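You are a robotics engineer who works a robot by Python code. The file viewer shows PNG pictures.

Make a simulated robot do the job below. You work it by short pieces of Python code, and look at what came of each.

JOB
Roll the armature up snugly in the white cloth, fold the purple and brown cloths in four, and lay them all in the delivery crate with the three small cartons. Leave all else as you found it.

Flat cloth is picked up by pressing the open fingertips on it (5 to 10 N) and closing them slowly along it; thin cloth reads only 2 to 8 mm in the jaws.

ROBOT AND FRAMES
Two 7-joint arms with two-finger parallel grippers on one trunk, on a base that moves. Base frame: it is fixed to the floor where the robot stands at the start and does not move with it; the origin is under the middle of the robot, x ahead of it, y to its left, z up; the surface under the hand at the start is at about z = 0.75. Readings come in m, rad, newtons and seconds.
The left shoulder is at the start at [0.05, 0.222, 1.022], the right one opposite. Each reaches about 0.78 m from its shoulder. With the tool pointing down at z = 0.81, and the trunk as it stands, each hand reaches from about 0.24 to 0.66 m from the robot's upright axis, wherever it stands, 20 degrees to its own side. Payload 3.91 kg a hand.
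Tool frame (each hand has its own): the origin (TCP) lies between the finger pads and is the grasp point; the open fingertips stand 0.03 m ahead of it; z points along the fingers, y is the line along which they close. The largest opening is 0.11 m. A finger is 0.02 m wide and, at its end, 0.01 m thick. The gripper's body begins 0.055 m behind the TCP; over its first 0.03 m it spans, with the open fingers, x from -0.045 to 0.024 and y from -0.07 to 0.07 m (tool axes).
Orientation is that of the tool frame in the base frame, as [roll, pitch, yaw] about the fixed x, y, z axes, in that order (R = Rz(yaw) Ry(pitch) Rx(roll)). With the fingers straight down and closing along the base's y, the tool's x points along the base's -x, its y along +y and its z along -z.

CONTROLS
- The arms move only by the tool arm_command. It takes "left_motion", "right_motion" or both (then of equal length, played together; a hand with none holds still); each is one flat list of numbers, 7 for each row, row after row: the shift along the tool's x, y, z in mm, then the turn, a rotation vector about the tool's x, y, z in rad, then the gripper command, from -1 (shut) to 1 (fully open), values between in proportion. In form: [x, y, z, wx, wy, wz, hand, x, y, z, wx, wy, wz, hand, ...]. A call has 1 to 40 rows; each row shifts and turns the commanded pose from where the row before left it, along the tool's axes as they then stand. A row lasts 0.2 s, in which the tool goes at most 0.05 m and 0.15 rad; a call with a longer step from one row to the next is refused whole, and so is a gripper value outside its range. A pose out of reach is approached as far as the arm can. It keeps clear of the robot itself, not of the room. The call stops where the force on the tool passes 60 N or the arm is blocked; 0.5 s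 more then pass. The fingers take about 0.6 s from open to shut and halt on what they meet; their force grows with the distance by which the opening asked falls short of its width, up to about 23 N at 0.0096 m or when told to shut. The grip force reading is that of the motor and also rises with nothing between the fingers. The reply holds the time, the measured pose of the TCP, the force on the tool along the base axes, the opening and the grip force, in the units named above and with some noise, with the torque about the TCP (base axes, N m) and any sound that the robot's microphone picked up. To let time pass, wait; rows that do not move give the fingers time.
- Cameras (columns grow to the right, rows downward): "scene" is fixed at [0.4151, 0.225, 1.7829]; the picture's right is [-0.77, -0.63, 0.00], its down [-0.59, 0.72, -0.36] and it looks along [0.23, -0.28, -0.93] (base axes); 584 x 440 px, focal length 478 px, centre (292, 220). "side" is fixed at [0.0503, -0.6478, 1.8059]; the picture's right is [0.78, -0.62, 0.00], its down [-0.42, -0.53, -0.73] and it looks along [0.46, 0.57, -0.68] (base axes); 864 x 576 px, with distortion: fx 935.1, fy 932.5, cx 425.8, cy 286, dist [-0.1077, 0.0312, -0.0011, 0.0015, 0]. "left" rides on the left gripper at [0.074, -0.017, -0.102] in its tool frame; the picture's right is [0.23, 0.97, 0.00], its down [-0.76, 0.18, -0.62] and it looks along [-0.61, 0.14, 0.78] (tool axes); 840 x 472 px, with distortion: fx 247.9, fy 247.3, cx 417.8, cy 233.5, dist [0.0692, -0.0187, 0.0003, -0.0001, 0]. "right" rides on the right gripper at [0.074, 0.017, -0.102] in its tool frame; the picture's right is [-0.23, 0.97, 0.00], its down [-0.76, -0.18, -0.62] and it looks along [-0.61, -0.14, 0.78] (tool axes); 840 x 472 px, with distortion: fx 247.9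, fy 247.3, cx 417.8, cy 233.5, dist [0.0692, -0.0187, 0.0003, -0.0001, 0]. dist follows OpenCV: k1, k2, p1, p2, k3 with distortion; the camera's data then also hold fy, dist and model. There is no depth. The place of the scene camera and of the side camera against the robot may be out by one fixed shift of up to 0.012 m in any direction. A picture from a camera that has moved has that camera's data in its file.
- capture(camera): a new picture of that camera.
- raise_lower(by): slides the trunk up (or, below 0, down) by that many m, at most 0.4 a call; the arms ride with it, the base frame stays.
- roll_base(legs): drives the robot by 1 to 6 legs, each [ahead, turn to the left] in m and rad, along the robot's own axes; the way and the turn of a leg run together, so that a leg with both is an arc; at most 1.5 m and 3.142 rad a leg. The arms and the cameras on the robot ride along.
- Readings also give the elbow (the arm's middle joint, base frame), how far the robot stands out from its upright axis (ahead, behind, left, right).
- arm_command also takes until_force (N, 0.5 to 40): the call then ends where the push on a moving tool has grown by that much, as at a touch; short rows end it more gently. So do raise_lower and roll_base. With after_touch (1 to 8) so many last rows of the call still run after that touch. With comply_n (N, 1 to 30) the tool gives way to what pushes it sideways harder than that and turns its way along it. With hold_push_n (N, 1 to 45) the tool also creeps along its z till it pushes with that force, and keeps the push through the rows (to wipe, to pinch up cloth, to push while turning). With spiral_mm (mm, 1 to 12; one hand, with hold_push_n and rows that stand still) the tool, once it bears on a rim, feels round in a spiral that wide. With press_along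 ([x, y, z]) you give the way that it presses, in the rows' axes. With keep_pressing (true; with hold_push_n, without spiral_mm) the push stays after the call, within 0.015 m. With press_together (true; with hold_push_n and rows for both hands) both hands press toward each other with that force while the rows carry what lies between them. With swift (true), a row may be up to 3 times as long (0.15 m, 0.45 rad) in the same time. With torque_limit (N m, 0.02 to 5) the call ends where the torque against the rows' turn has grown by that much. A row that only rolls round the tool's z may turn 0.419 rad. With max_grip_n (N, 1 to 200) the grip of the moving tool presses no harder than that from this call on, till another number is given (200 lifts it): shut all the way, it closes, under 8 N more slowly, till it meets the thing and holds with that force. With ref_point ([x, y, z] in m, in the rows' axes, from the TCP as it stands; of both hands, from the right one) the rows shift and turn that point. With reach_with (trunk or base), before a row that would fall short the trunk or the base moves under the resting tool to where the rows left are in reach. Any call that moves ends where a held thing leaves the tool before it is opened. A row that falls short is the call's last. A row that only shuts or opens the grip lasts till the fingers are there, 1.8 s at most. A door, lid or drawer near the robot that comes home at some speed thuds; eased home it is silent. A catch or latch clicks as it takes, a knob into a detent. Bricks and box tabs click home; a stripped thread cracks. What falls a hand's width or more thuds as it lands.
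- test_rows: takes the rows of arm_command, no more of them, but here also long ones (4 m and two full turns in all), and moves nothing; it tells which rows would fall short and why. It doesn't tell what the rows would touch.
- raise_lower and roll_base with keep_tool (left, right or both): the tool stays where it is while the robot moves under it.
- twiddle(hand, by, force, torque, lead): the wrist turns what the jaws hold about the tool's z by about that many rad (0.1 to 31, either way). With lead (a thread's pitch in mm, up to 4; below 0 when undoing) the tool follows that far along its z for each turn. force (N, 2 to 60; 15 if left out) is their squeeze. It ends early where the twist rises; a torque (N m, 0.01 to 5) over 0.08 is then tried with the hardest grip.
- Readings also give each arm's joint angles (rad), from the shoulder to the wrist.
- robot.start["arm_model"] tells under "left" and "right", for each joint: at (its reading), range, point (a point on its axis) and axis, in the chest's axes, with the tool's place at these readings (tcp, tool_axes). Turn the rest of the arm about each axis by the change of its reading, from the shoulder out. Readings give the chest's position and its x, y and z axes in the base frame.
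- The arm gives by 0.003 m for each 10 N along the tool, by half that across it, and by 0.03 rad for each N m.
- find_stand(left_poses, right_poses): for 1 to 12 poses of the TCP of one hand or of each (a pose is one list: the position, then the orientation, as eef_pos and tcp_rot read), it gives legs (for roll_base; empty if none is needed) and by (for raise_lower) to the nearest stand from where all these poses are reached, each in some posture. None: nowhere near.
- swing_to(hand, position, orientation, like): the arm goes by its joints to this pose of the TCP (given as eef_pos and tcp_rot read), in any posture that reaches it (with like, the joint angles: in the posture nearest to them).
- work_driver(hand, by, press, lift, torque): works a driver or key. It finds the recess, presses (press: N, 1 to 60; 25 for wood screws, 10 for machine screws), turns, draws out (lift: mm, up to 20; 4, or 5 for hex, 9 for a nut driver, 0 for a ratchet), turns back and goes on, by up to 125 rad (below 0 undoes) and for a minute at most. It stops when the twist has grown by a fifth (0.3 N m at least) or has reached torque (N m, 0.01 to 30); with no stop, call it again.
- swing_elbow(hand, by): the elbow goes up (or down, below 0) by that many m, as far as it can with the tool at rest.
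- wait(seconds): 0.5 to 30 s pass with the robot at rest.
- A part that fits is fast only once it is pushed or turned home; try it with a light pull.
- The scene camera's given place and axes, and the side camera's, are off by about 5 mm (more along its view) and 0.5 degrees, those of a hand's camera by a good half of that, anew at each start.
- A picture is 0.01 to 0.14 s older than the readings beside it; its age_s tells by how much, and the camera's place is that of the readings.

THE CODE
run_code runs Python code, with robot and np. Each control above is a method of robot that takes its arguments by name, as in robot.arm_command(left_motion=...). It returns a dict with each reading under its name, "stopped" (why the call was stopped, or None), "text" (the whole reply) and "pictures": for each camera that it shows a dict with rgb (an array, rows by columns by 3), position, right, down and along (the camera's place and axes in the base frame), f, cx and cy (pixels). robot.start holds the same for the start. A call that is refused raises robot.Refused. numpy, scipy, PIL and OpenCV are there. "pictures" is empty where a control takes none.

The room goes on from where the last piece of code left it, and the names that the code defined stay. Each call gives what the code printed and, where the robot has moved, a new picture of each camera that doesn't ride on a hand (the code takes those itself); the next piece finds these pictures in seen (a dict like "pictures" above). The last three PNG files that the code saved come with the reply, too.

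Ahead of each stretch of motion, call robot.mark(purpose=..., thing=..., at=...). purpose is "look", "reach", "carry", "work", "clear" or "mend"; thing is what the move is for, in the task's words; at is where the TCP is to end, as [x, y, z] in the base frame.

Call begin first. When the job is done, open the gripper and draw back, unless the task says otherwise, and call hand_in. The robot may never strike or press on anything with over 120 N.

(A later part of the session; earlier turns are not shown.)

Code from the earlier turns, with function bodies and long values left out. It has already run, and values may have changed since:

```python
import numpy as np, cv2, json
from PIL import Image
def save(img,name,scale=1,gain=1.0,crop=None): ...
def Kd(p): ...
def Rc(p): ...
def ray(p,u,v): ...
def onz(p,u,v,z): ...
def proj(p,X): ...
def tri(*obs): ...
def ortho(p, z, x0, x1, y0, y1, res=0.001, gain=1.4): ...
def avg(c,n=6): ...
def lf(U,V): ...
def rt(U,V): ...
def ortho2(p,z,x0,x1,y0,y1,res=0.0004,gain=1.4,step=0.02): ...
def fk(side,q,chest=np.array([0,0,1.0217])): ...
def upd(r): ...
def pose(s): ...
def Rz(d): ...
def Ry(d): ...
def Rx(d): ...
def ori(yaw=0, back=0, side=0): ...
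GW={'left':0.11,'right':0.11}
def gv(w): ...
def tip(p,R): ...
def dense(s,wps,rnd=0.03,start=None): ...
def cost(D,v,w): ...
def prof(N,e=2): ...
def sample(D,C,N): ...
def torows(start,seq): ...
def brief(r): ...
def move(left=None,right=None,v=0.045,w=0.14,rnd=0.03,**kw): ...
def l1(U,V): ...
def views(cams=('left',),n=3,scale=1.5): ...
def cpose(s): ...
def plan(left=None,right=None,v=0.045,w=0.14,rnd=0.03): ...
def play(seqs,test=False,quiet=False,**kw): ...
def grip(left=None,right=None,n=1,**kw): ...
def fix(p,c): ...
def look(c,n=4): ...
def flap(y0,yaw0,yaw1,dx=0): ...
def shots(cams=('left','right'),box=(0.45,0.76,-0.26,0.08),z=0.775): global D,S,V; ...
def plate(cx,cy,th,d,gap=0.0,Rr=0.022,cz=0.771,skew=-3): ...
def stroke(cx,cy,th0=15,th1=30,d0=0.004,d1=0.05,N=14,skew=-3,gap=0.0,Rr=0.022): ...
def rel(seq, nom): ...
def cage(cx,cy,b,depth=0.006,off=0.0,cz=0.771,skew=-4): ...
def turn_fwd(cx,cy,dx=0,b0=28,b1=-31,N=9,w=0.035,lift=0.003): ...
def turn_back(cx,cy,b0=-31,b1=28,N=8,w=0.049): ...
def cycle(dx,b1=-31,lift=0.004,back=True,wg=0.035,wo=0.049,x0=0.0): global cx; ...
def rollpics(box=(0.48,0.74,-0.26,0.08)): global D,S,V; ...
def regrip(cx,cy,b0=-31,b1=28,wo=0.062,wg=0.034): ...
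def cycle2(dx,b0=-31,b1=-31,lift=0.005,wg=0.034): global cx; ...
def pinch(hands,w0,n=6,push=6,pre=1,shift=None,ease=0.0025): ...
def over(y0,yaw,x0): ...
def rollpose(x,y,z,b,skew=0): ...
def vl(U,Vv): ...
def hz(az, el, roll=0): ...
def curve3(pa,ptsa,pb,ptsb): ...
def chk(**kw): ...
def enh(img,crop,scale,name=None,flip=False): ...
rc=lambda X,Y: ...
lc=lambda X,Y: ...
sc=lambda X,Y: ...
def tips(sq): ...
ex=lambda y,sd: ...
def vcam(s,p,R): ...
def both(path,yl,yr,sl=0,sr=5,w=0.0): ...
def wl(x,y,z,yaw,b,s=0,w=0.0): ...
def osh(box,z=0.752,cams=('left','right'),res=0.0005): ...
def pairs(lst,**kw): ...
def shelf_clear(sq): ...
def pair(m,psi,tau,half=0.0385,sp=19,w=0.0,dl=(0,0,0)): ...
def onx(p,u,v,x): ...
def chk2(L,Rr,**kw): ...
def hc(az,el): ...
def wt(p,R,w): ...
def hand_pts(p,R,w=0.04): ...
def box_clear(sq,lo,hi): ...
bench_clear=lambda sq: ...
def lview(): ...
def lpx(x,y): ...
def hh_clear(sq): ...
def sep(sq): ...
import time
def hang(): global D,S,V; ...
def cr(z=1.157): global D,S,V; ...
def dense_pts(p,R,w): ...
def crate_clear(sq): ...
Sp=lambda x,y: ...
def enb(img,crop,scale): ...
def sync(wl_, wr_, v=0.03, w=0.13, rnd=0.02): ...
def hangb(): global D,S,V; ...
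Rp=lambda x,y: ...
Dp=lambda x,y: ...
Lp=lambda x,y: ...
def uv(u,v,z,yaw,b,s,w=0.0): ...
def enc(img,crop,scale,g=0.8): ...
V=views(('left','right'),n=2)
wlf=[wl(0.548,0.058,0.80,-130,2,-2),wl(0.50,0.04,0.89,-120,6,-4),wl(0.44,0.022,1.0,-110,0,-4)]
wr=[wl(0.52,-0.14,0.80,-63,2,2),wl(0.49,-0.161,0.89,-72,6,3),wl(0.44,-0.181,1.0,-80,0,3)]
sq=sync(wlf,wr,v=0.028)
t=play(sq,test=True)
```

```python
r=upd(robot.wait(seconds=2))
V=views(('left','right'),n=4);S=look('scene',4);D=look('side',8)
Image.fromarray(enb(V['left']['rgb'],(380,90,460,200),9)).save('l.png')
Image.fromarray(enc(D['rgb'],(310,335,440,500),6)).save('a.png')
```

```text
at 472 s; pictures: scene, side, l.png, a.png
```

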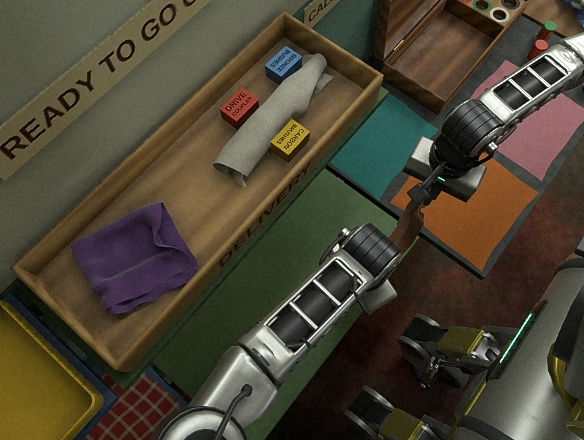

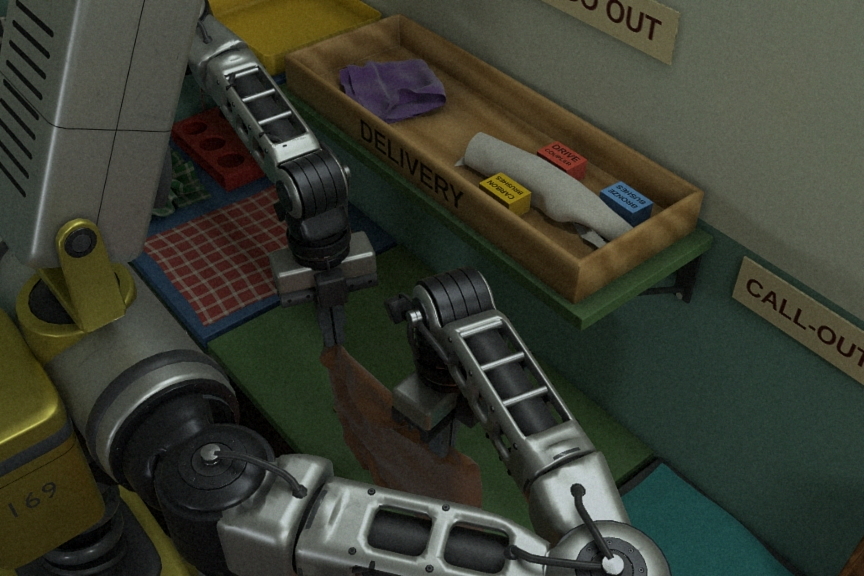

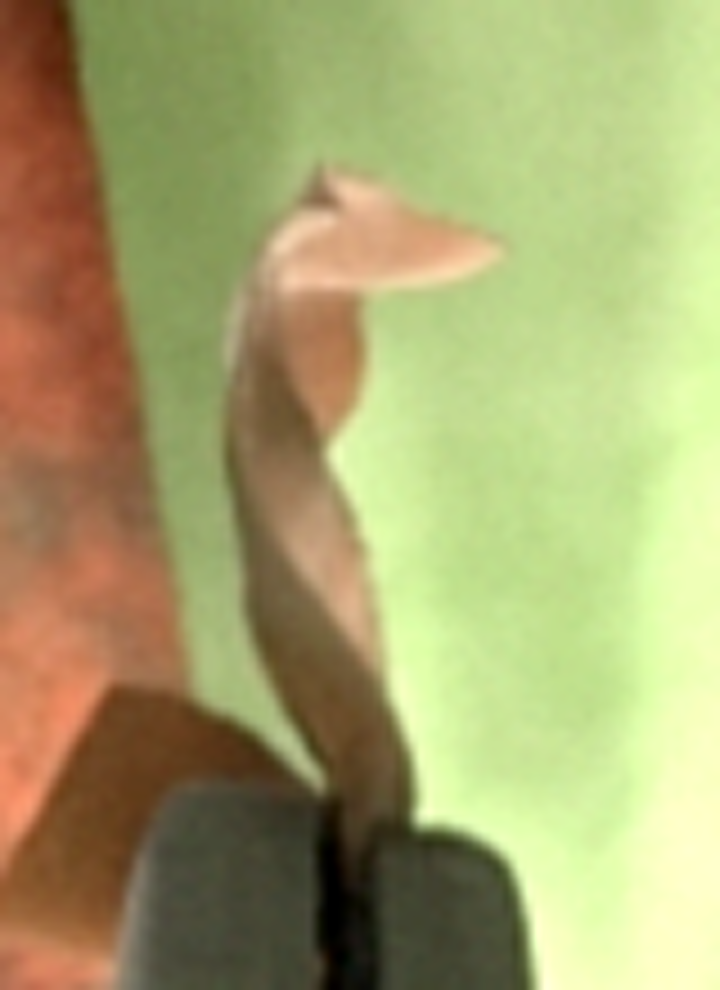

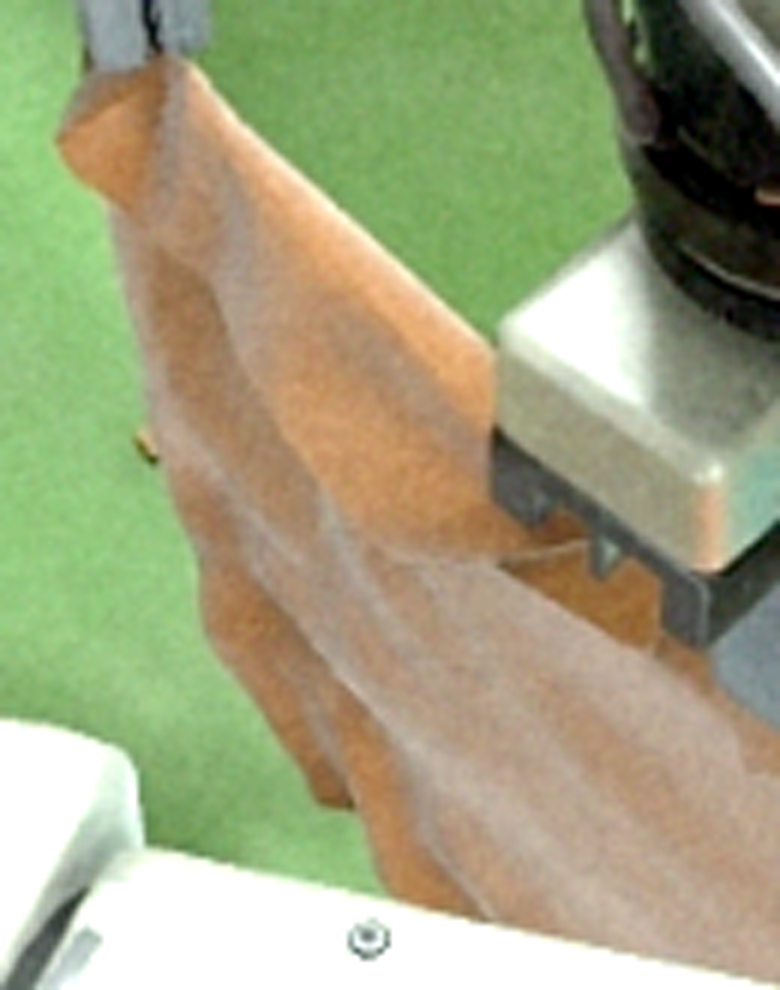

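```python
Lp=lambda x,y:(V['left'],380+x/9,90+y/9);Dp=lambda x,y:(D,310+x/6,335+y/6)
for a in[(322,165),(505,250),(270,260),(362,350)]:
    print(a,[tri(Lp(*a),Dp(*b)) for b in[(205,625),(320,800),(355,805)]])
for b in[(205,625),(320,800),(385,885)]:print(b,onx(*Dp(*b),0.435),onx(*Dp(*b),0.45))
for z in(0.79,0.81,0.83):print(z,onz(*Lp(505,250),z).round(3),onz(*Lp(322,165),z).round(3))
```

```text
(322, 165) [(array([0.4381, 0.0156, 0.8127]), [0.0004, 0.0004]), (array([ 0.4433, -0.0033,  0.7599]), [0.0075, 0.0075]), (array([ 0.4465, -0.006 ,  0.7567]), [0.0113, 0.0113])]
(505, 250) [(array([0.4486, 0.0089, 0.8181]), [0.0132, 0.0132]), (array([ 0.4558, -0.0109,  0.7647]), [0.0075, 0.0075]), (array([ 0.4593, -0.0137,  0.7607]), [0.0039, 0.0039])]
(270, 260) [(array([0.4319, 0.0082, 0.8245]), [0.0011, 0.0011]), (array([ 0.436 , -0.0117,  0.7746]), [0.0093, 0.0093]), (array([ 0.439 , -0.0144,  0.7717]), [0.013, 0.013])]
(362, 350) [(array([0.4359, 0.0012, 0.8315]), [0.006, 0.006]), (array([ 0.4408, -0.0196,  0.7822]), [0.0009, 0.0009]), (array([ 0.4439, -0.0224,  0.7789]), [0.0045, 0.0045])]
(205, 625) [0.435 0.011 0.819] [0.45  0.036 0.782]
(320, 800) [ 0.435 -0.03   0.799] [ 0.45  -0.007  0.761]
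(385, 885) [ 0.435 -0.054  0.793] [ 0.45  -0.031  0.755]
0.79 [ 0.462 -0.005  0.79 ] [0.438 0.009 0.79 ]
0.81 [0.461 0.001 0.81 ] [0.438 0.015 0.81 ]
0.83 [0.461 0.008 0.83 ] [0.439 0.02  0.83 ]
at 472 s; pictures: none, as the robot has not moved
```

```python
path=[(0.436,0.055,0.978,0),(0.445,0.052,0.955,0),(0.475,0.028,0.932,2),(0.52,0.01,0.905,8),(0.59,0.006,0.868,20),(0.66,0.006,0.838,30)]
wlf=[wl(x,0.023+dy,z,-110,b,-4) for x,dy,z,b in path]
wr=[wl(x,-0.183+dy,z,-82,b,0) for x,dy,z,b in path]
sq=sync(wlf,wr,v=0.018)
t=play(sq,test=True);print(shelf_clear(sq),hh_clear(sq))
if 'every row' in t['text'] and hh_clear(sq)>0.015 and min(shelf_clear(sq).values())>0.015:
    robot.mark(purpose='work',thing='brown cloth',at=list(wlf[-1][0]))
    play(sq);osh((0.42,0.72,-0.24,0.12),res=0.0006)
```

```text
21 rows: every row is in reach
{'left': np.float64(0.022), 'right': np.float64(0.022)} 0.058
left [0.6454 0.0298 0.8625] z [ 0.5  -0.06 -0.87] x [0.3  0.95 0.11] w 0.002 g 15.8 F [-0.4, -0.3, -1.5] el [0.474, 0.275, 1.177] q [1.581, 0.236, -2.124, 1.574, 0.951, -0.927, -0.208]
right [ 0.645  -0.1775  0.8632] z [ 0.5   0.   -0.87] x [-0.12  0.99 -0.07] w 0.002 g 17.9 F [-4.1, 0.9, -0.9] el [0.401, -0.41, 1.114] q [1.274, 0.745, -1.709, 1.758, -2.375, 1.073, -0.438]
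t 476.8 stopped None chest [0.1303, -0.0, 1.1849] ["left joints allow a turn about the tool's z of: [2.967, -4.363]", "right joints allow a turn about the tool's z of: [4.189, -3.142]"]
at 477 s; pictures: scene, side, l.png, a.png, o.png
```

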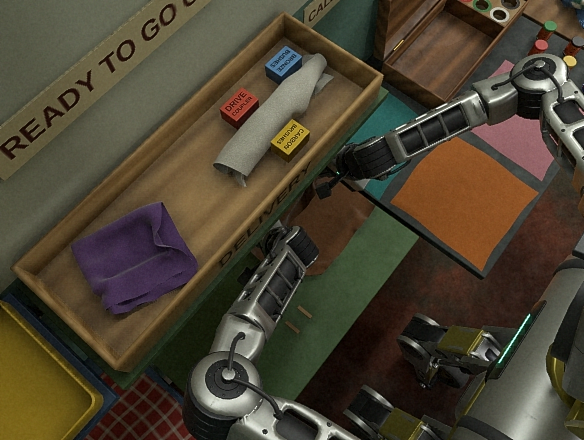

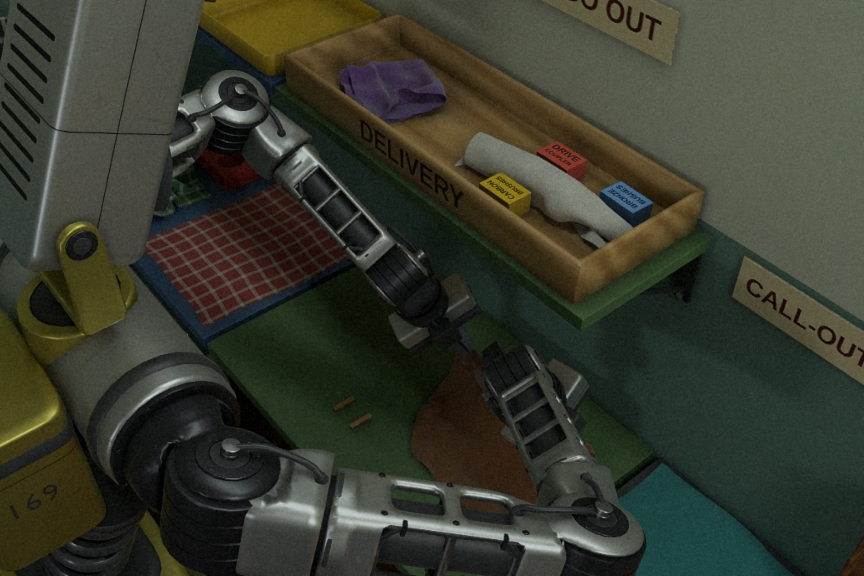

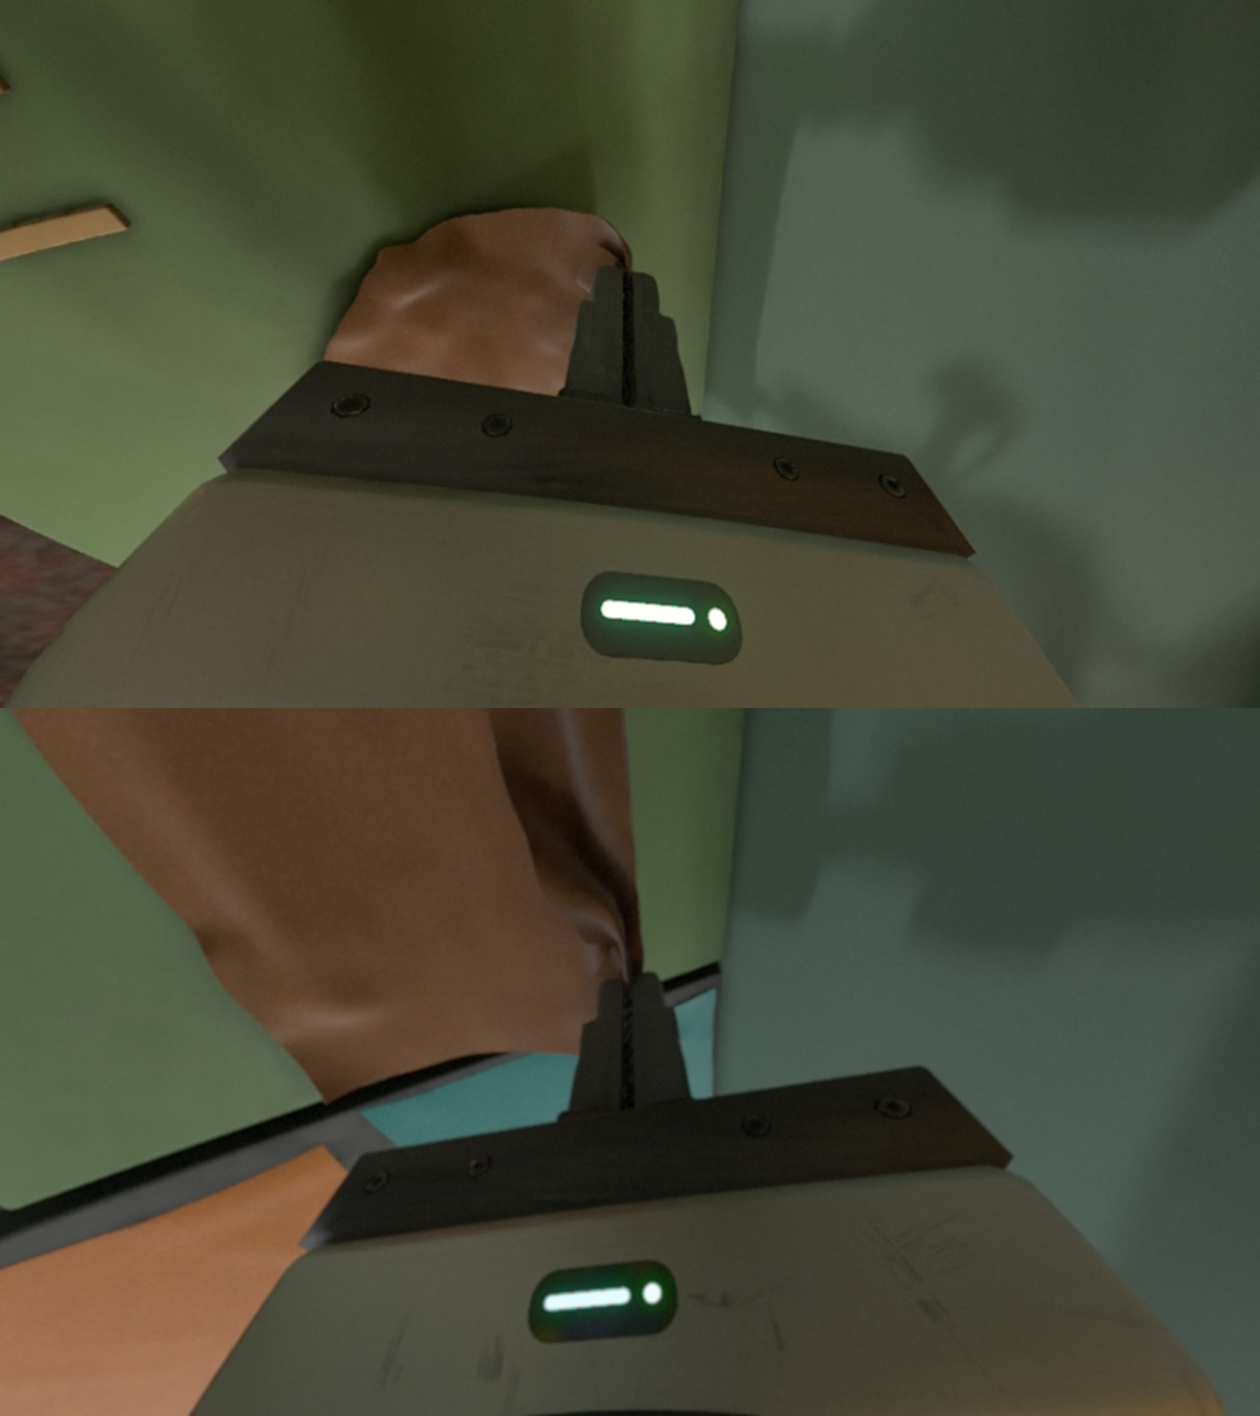

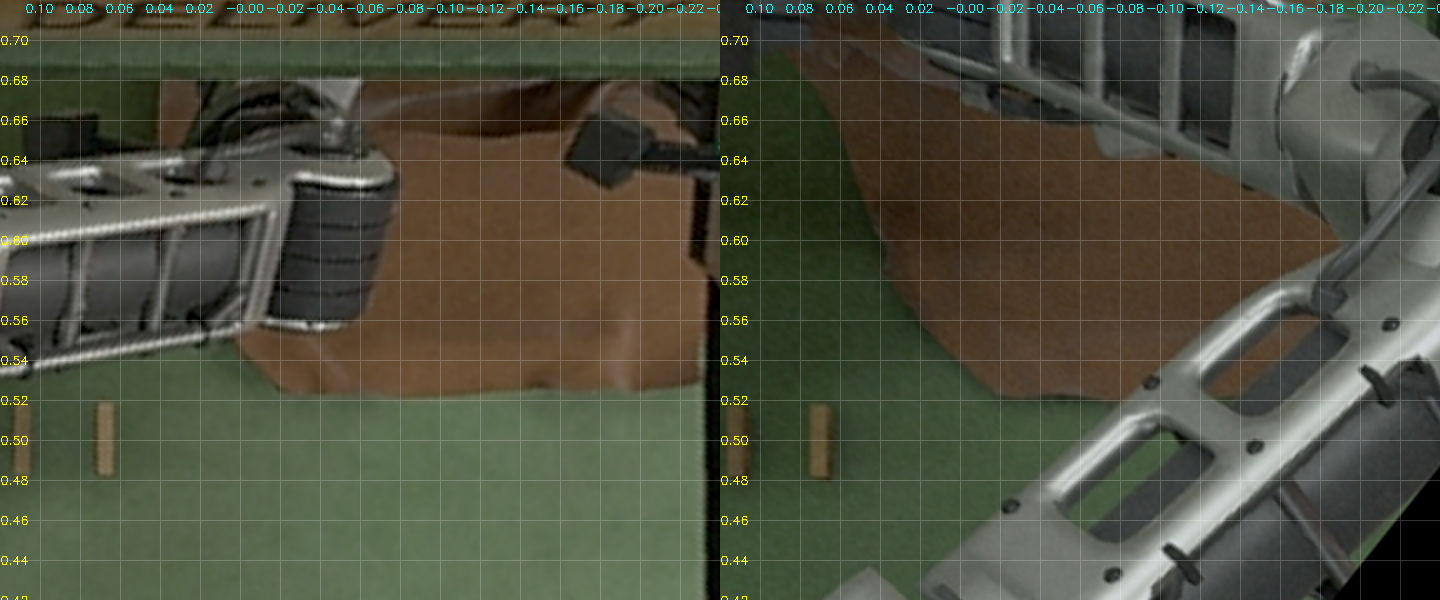

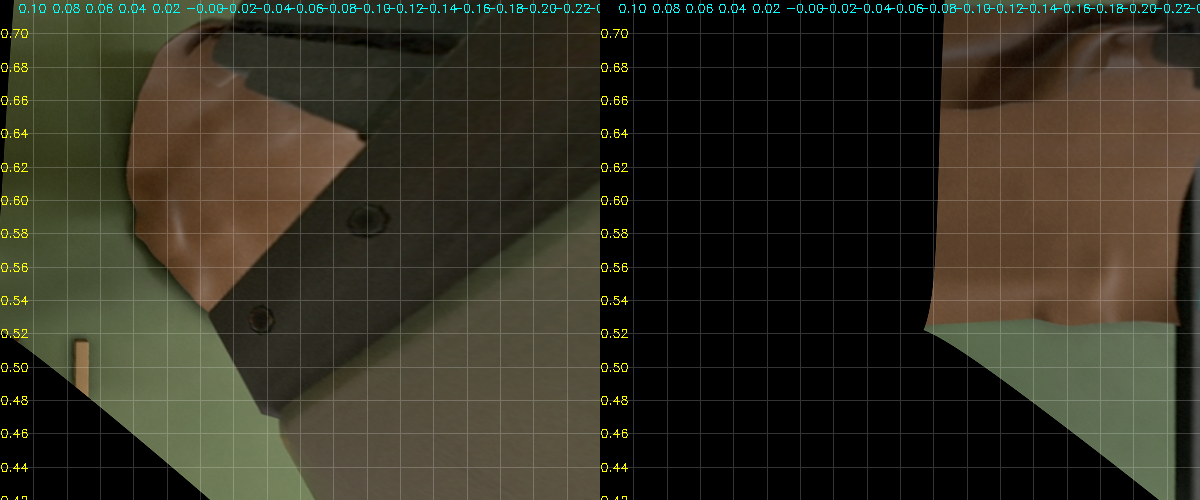

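```python
path=[(0.55,0.008,0.905,14),(0.44,0.018,0.962,0),(0.362,0.026,0.955,-10),(0.352,0.028,0.875,-12),(0.385,0.028,0.858,-10)]
wlf=[wl(x,0.023+dy,z,-110,b,-4) for x,dy,z,b in path]
wr=[wl(x,-0.183+dy,z,-82,b,0) for x,dy,z,b in path]
sq=sync(wlf,wr,v=0.028)
t=play(sq,test=True);print(shelf_clear(sq),hh_clear(sq))
```

```text
18 rows: every row is in reach
{'left': np.float64(0.014), 'right': np.float64(0.014)} 0.057
at 477 s; pictures: scene, side
```

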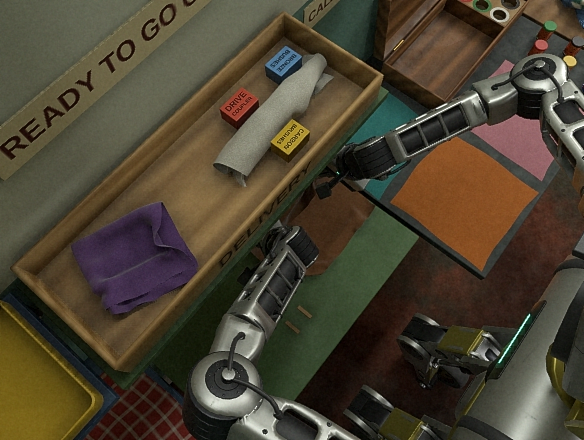

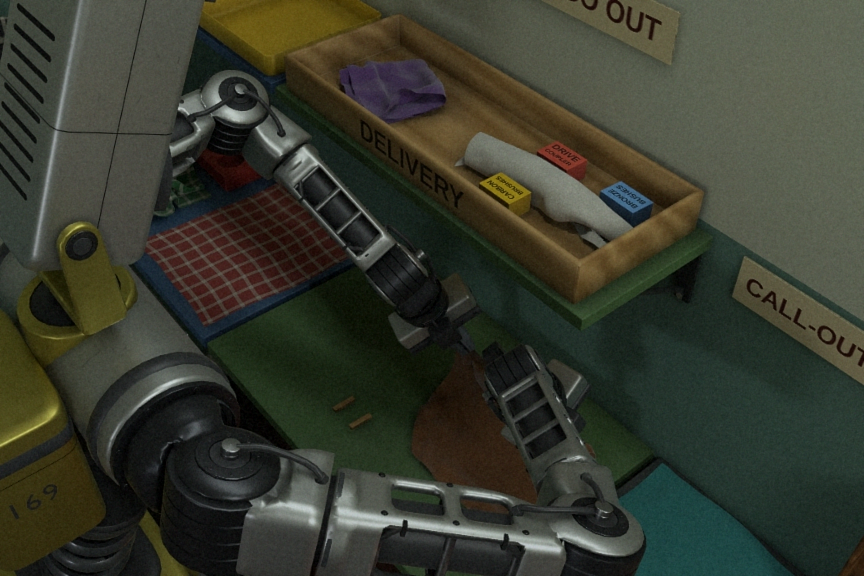

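```python
path=[(0.55,0.008,0.89,22),(0.44,0.018,0.962,3),(0.362,0.026,0.955,-10),(0.352,0.028,0.875,-12),(0.385,0.028,0.858,-10)]
wlf=[wl(x,0.023+dy,z,-110,b,-4) for x,dy,z,b in path]
wr=[wl(x,-0.183+dy,z,-82,b,0) for x,dy,z,b in path]
sq=sync(wlf,wr,v=0.024)
t=play(sq,test=True);print(shelf_clear(sq),hh_clear(sq))
if 'every row' in t['text'] and hh_clear(sq)>0.015 and min(shelf_clear(sq).values())>0.015:
    robot.mark(purpose='mend',thing='brown cloth',at=list(wlf[-1][0]))
    play(sq);time.sleep(1)
    V=views(('left','right'),n=2);S=look('scene',2);D=look('side',3)
    Image.fromarray(np.hstack([enb(V[c]['rgb'],(330,30,530,230),4) for c in('left','right')])).save('l.png')
```

```text
20 rows: every row is in reach
{'left': np.float64(0.038), 'right': np.float64(0.038)} 0.057
left [0.3913 0.053  0.8863] z [-0.18 -0.06 -0.98] x [ 0.34  0.93 -0.12] w 0.002 g 14.8 F [-2.3, -0.4, 0.5] el [0.459, 0.328, 1.188] q [1.602, 0.421, -2.04, 2.157, 1.51, -1.084, -0.23]
right [ 0.3907 -0.1548  0.8859] z [-0.17  0.01 -0.99] x [-0.14  0.99  0.03] w 0.002 g 17.5 F [-2.2, -1.0, -2.0] el [0.377, -0.437, 1.123] q [1.264, 0.869, -1.717, 2.295, -1.799, 1.436, -0.262]
t 481.2 stopped None chest [0.1304, 0.0, 1.188] ["left joints allow a turn about the tool's z of: [2.793, -3.142]", "right joints allow a turn about the tool's z of: [3.316, -2.793]"]
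at 483 s; pictures: scene, side, l.png
```

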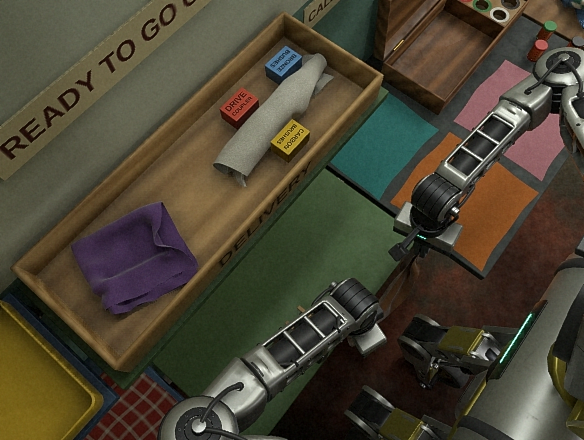

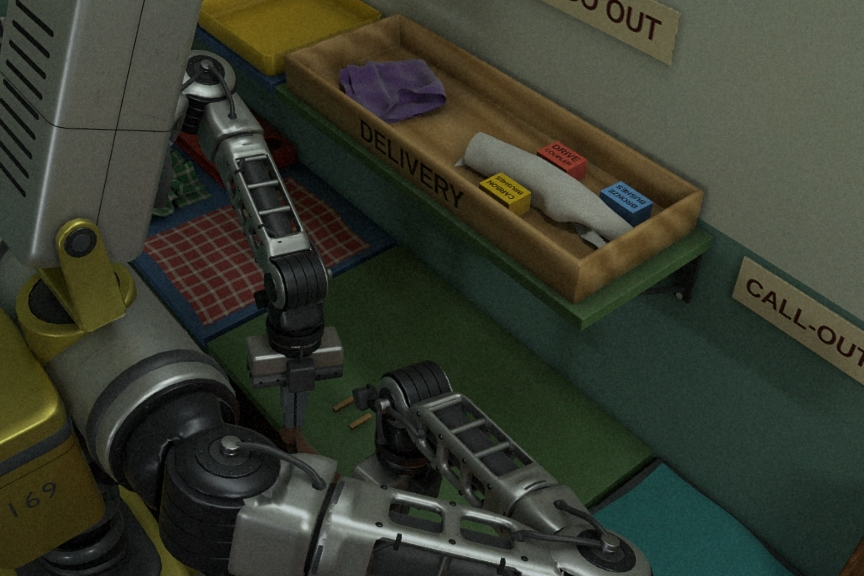

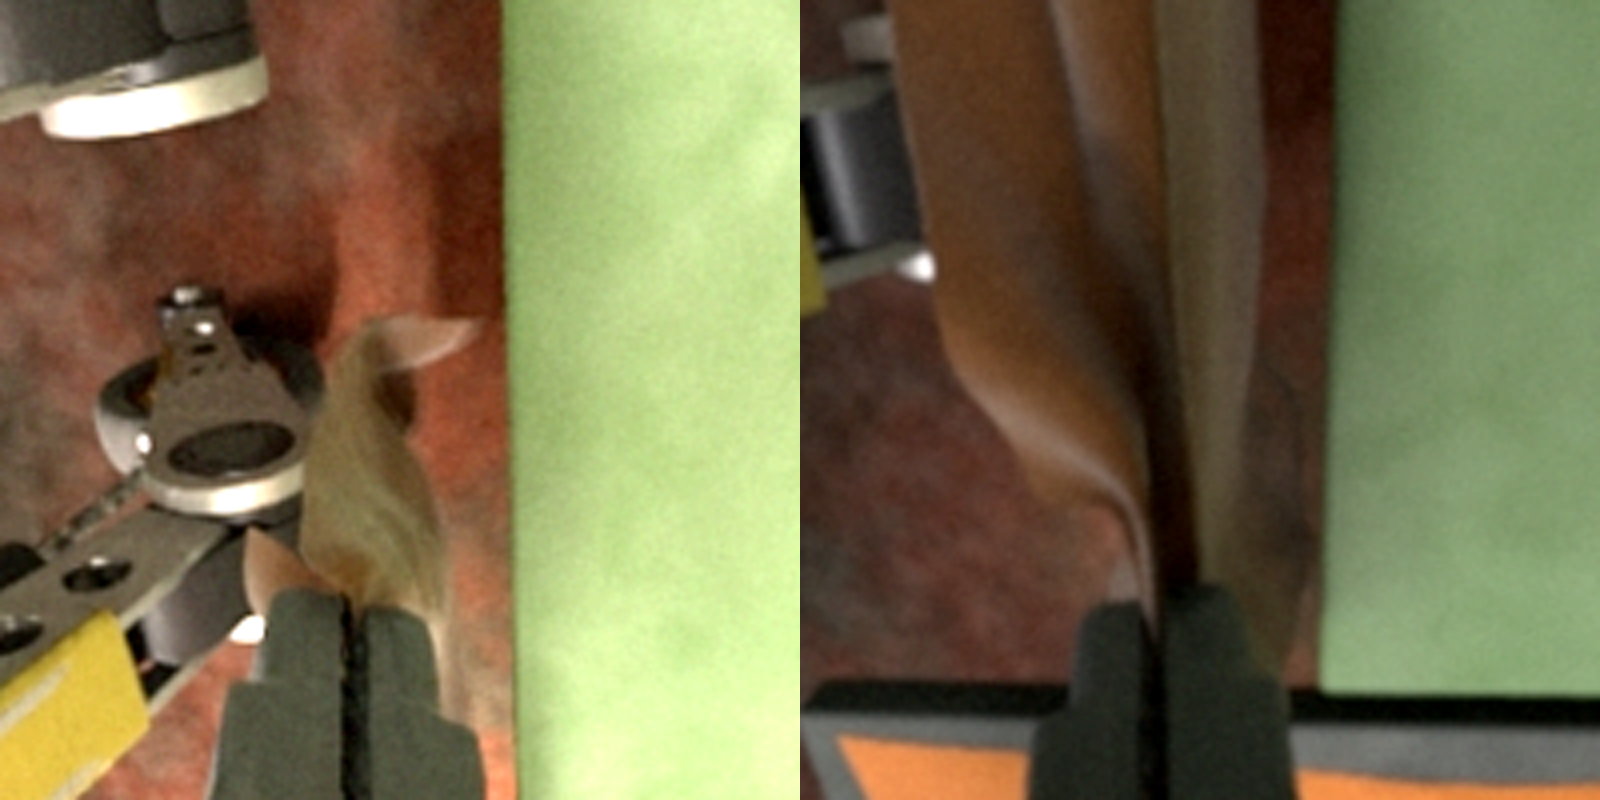

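```python
path=[(0.44,0.028,0.848,-3),(0.53,0.028,0.838,10),(0.612,0.026,0.828,22)]
wlf=[wl(x,0.023+dy,z,-110,b,-4) for x,dy,z,b in path]
wr=[wl(x,-0.183+dy,z,-82,b,0) for x,dy,z,b in path]
sq=sync(wlf,wr,v=0.016)
t=play(sq,test=True);print(shelf_clear(sq),hh_clear(sq))
if 'every row' in t['text'] and hh_clear(sq)>0.015 and min(shelf_clear(sq).values())>0.015:
    robot.mark(purpose='work',thing='brown cloth',at=list(wlf[-1][0]))
    play(sq);osh((0.39,0.69,-0.24,0.12),res=0.0006)
```

```text
16 rows: every row is in reach
{'left': np.float64(0.045), 'right': np.float64(0.044)} 0.057
left [0.6011 0.0504 0.8545] z [ 0.37 -0.06 -0.93] x [0.32 0.95 0.06] w 0.002 g 15.4 F [-0.2, 1.6, -1.7] el [0.467, 0.303, 1.178] q [1.573, 0.332, -2.108, 1.705, 1.042, -0.951, -0.267]
right [ 0.6008 -0.1572  0.8547] z [ 0.38  0.   -0.93] x [-0.13  0.99 -0.05] w 0.002 g 17.9 F [-3.1, 1.1, -0.4] el [0.404, -0.405, 1.113] q [1.264, 0.724, -1.716, 1.836, -2.281, 1.171, -0.412]
t 487.5 stopped None chest [0.1304, 0.0, 1.1875] ["left joints allow a turn about the tool's z of: [2.967, -4.363]", "right joints allow a turn about the tool's z of: [4.014, -2.967]"]
at 487 s; pictures: scene, side, l.png, a.png, o.png
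```

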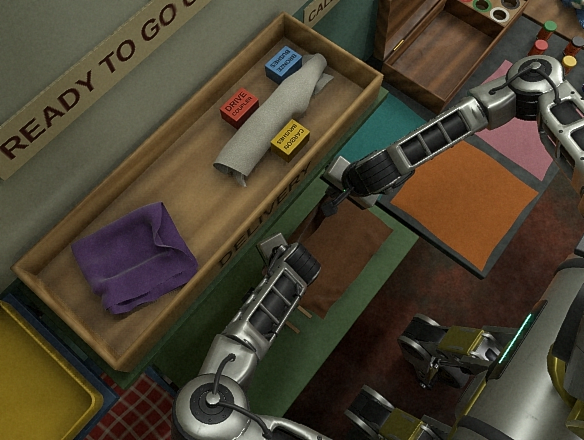

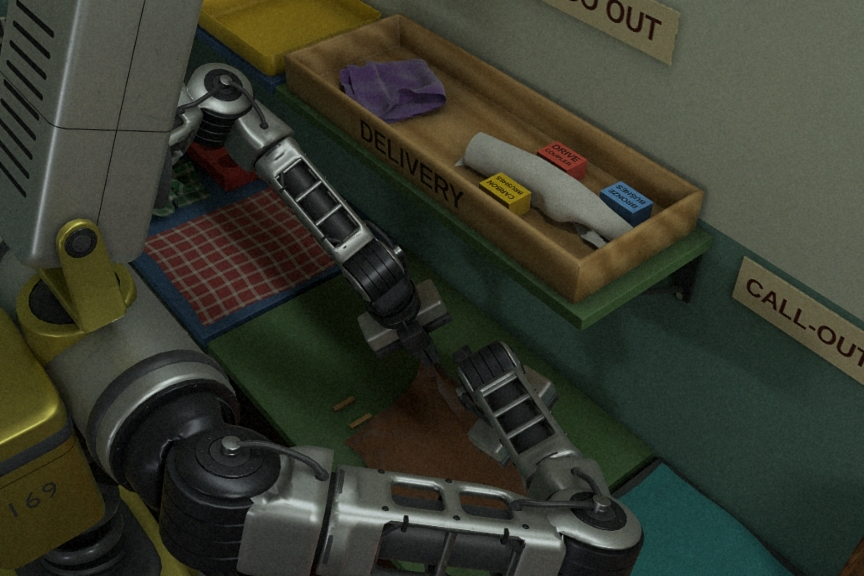

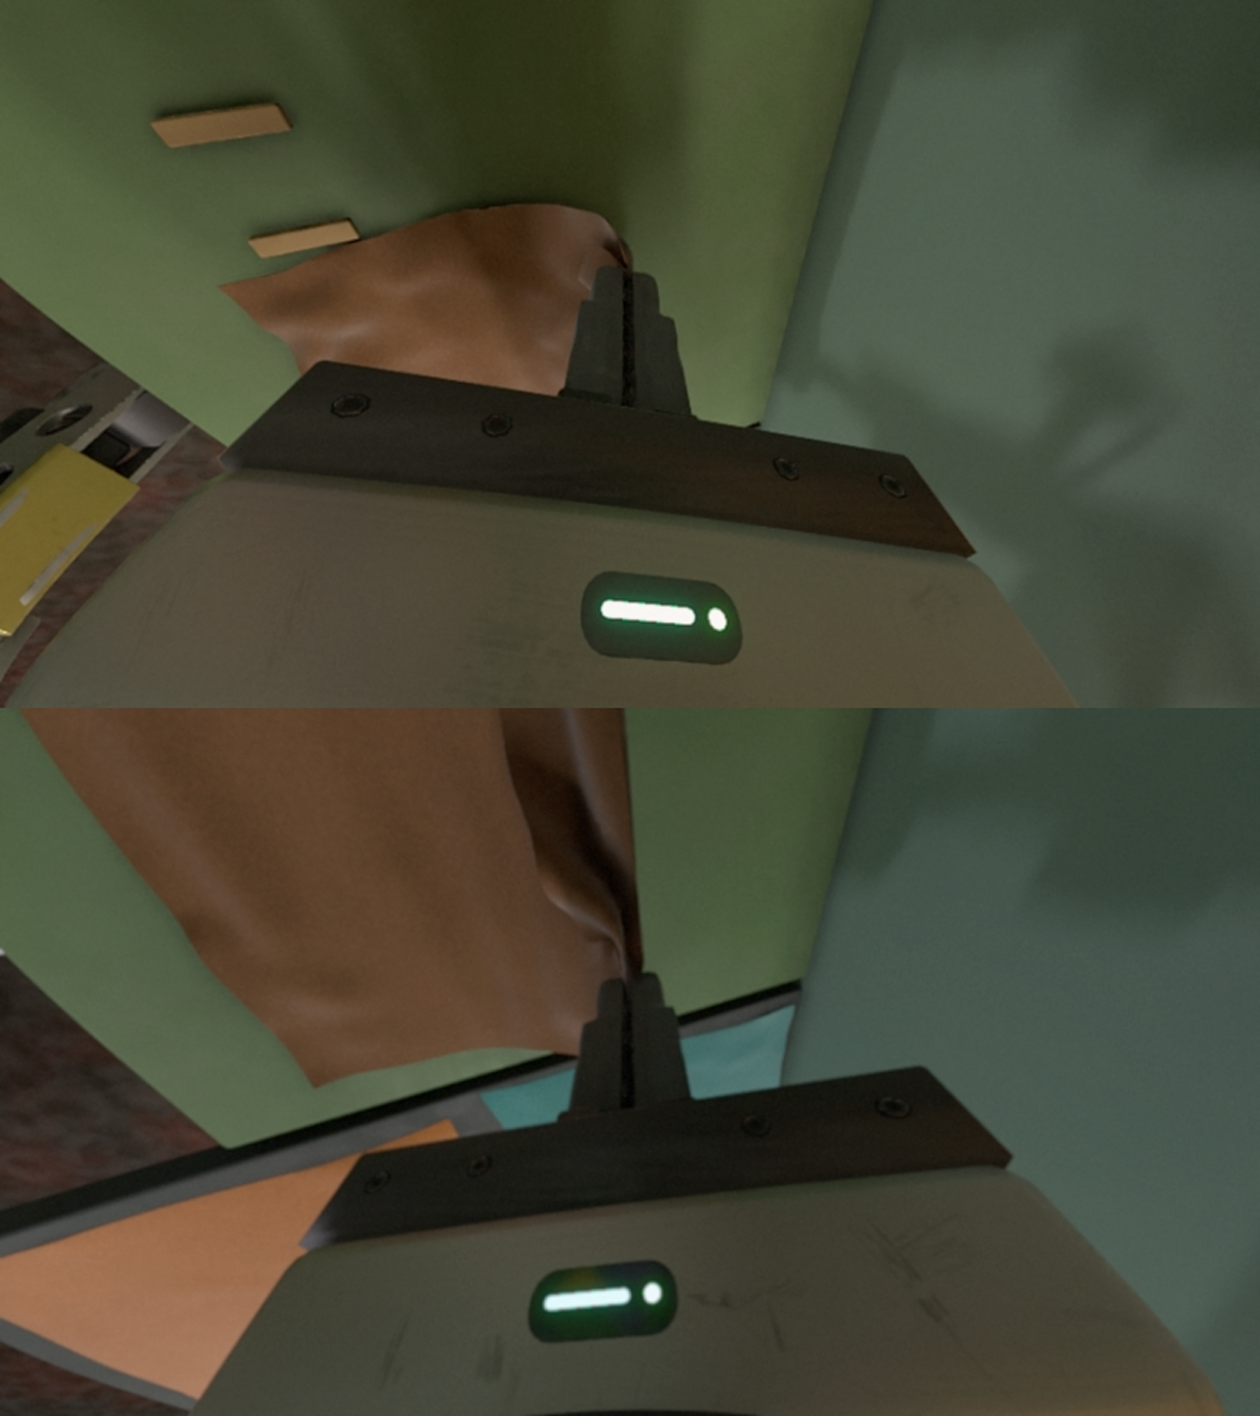

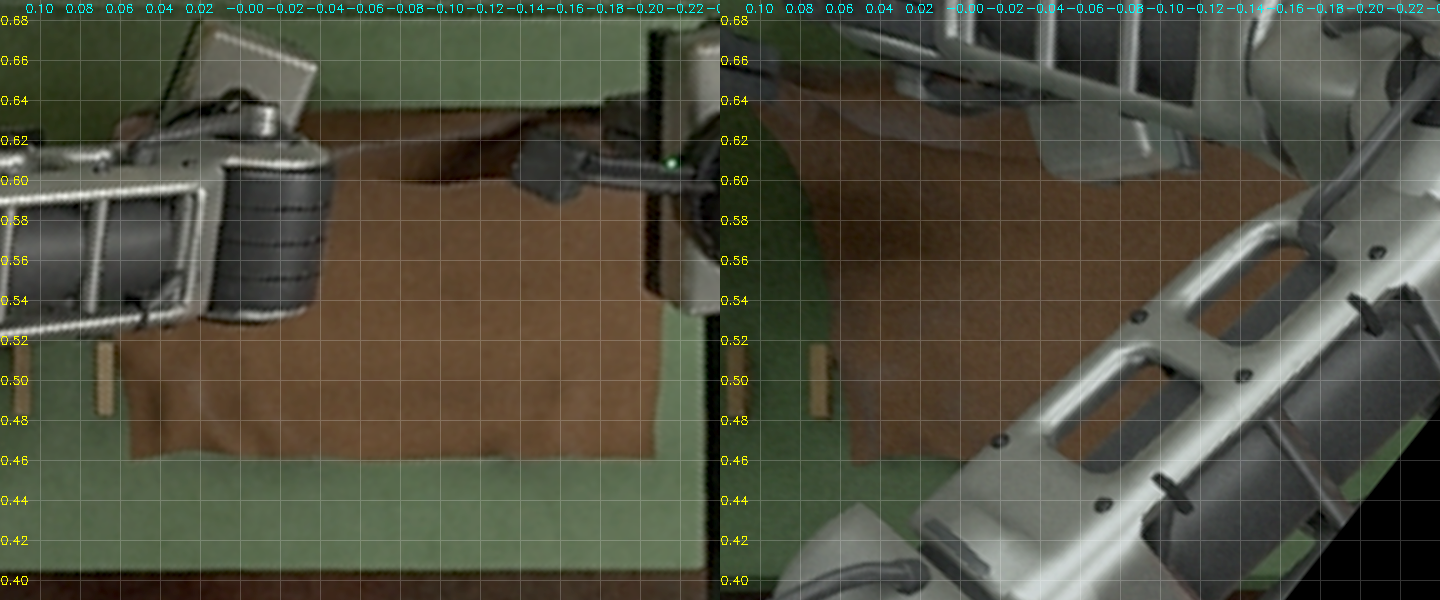

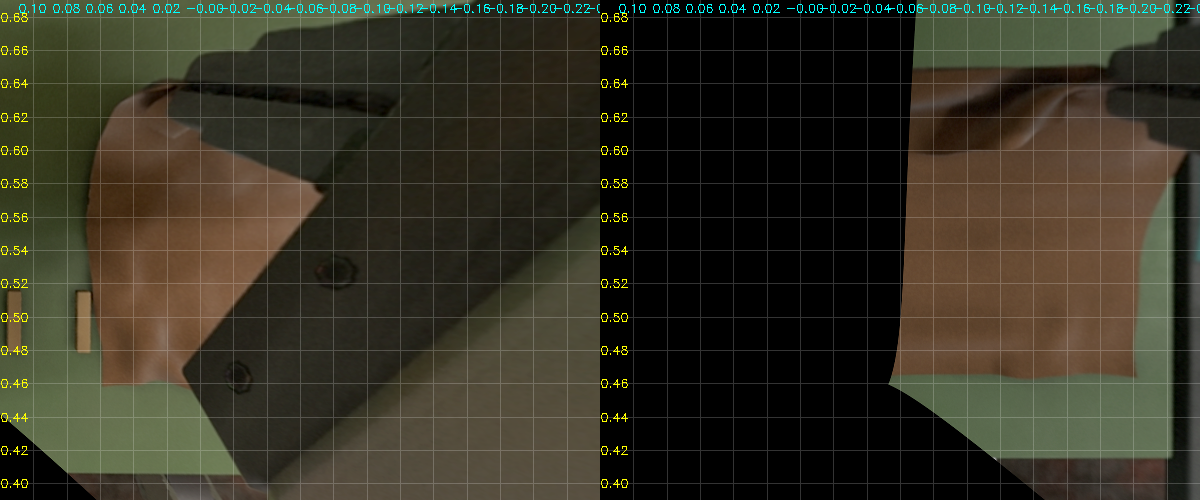

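```python
hangb()
for s in('left','right'):
    p,R=pose(s);print(s,np.round(p+0.03*R[:,2],4),GW[s])
Image.fromarray(np.hstack([ortho2(p,0.752,0.40,0.78,-0.25,0.15,0.0006) for p in(S,D)])).save('o.png')
```

```text
left [0.6123 0.0485 0.8267] 0.0
right [ 0.6121 -0.1571  0.8269] 0.0
at 487 s; pictures: l.png, a.png, o.png
```

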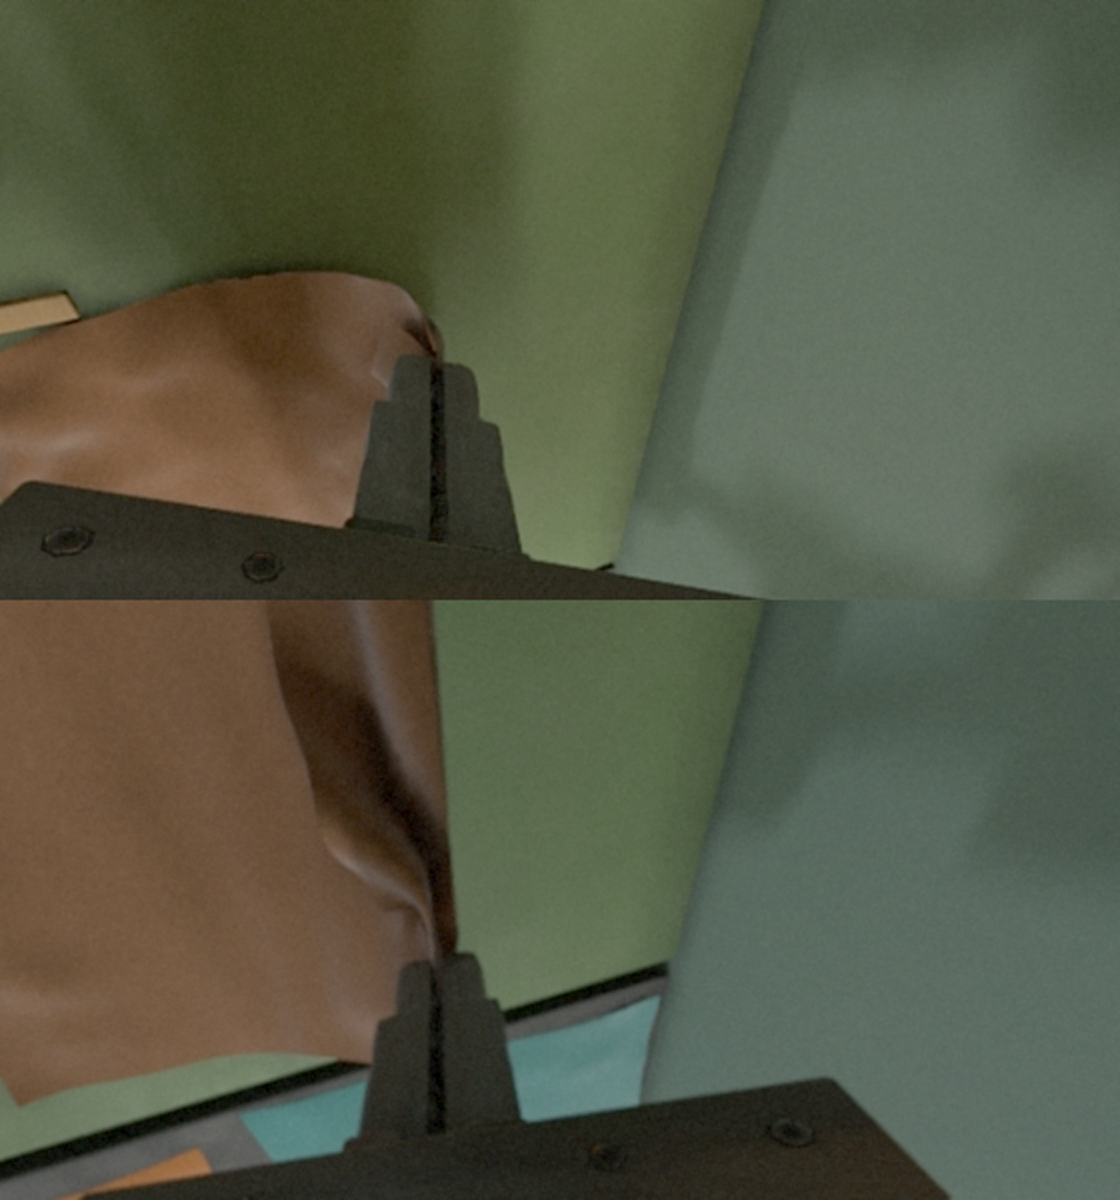

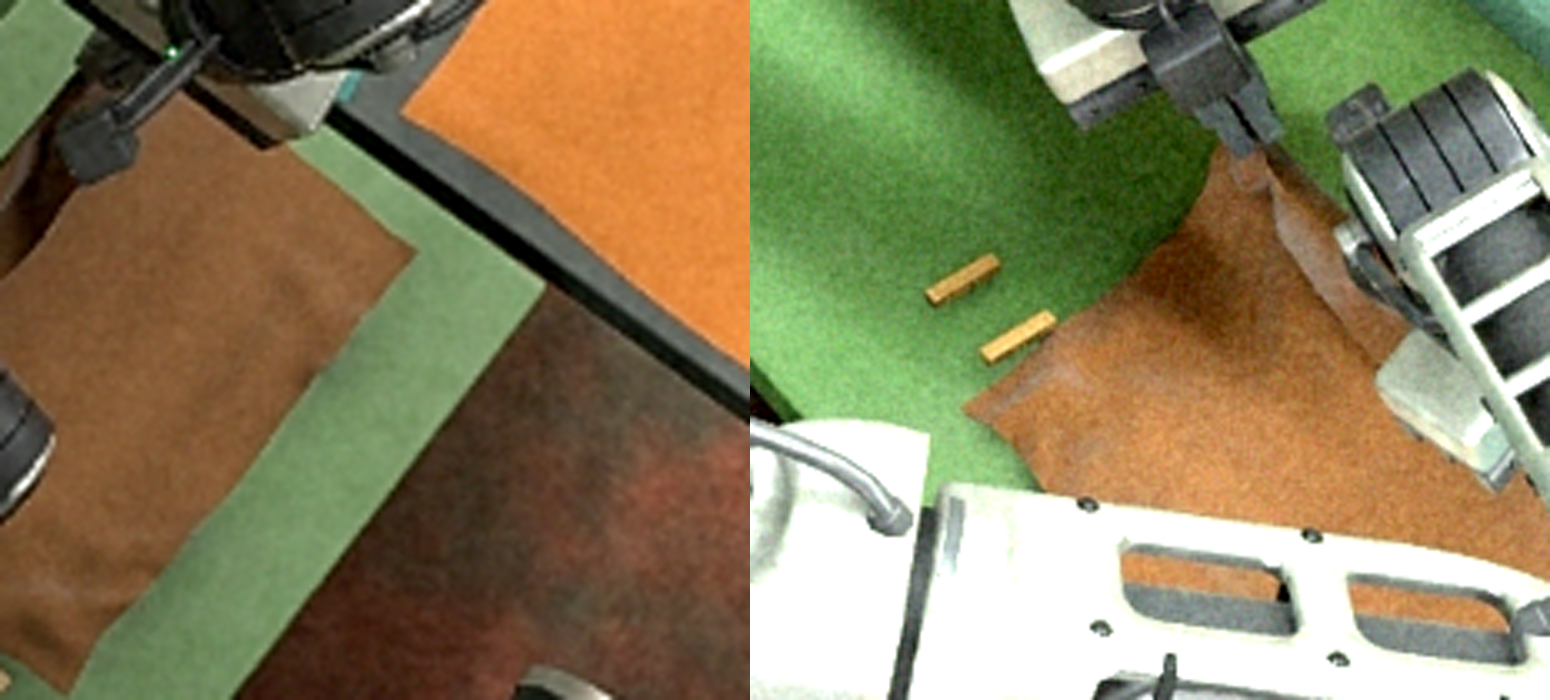

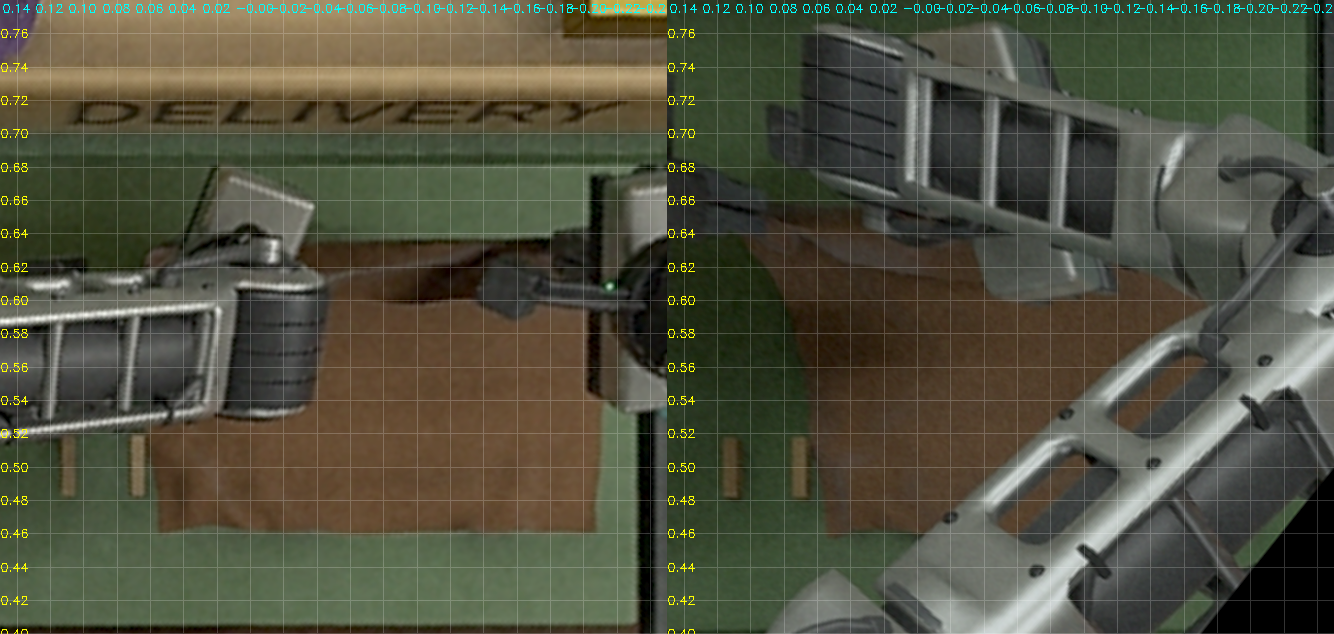

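```python
L=[wl(0.603,0.047,0.810,-111,17,-3),wl(0.565,0.044,0.806,-114,9,-2),wl(0.522,0.042,0.800,-118,0,0)]
Rr=[wl(0.603,-0.159,0.810,-80,17,0),wl(0.565,-0.162,0.806,-76,9,0),wl(0.522,-0.164,0.800,-72,0,0)]
sq=sync(L,Rr,v=0.012,w=0.08)
print(len(sq['left']),sep(sq),shelf_clear(sq),hh_clear(sq));play(sq,test=True)
```

```text
10 [0.206 0.206 0.206 0.206 0.206 0.206 0.206 0.206 0.206 0.206] {'left': np.float64(0.048), 'right': np.float64(0.047)} 0.048
10 rows: every row is in reach
at 487 s; pictures: scene, side
```

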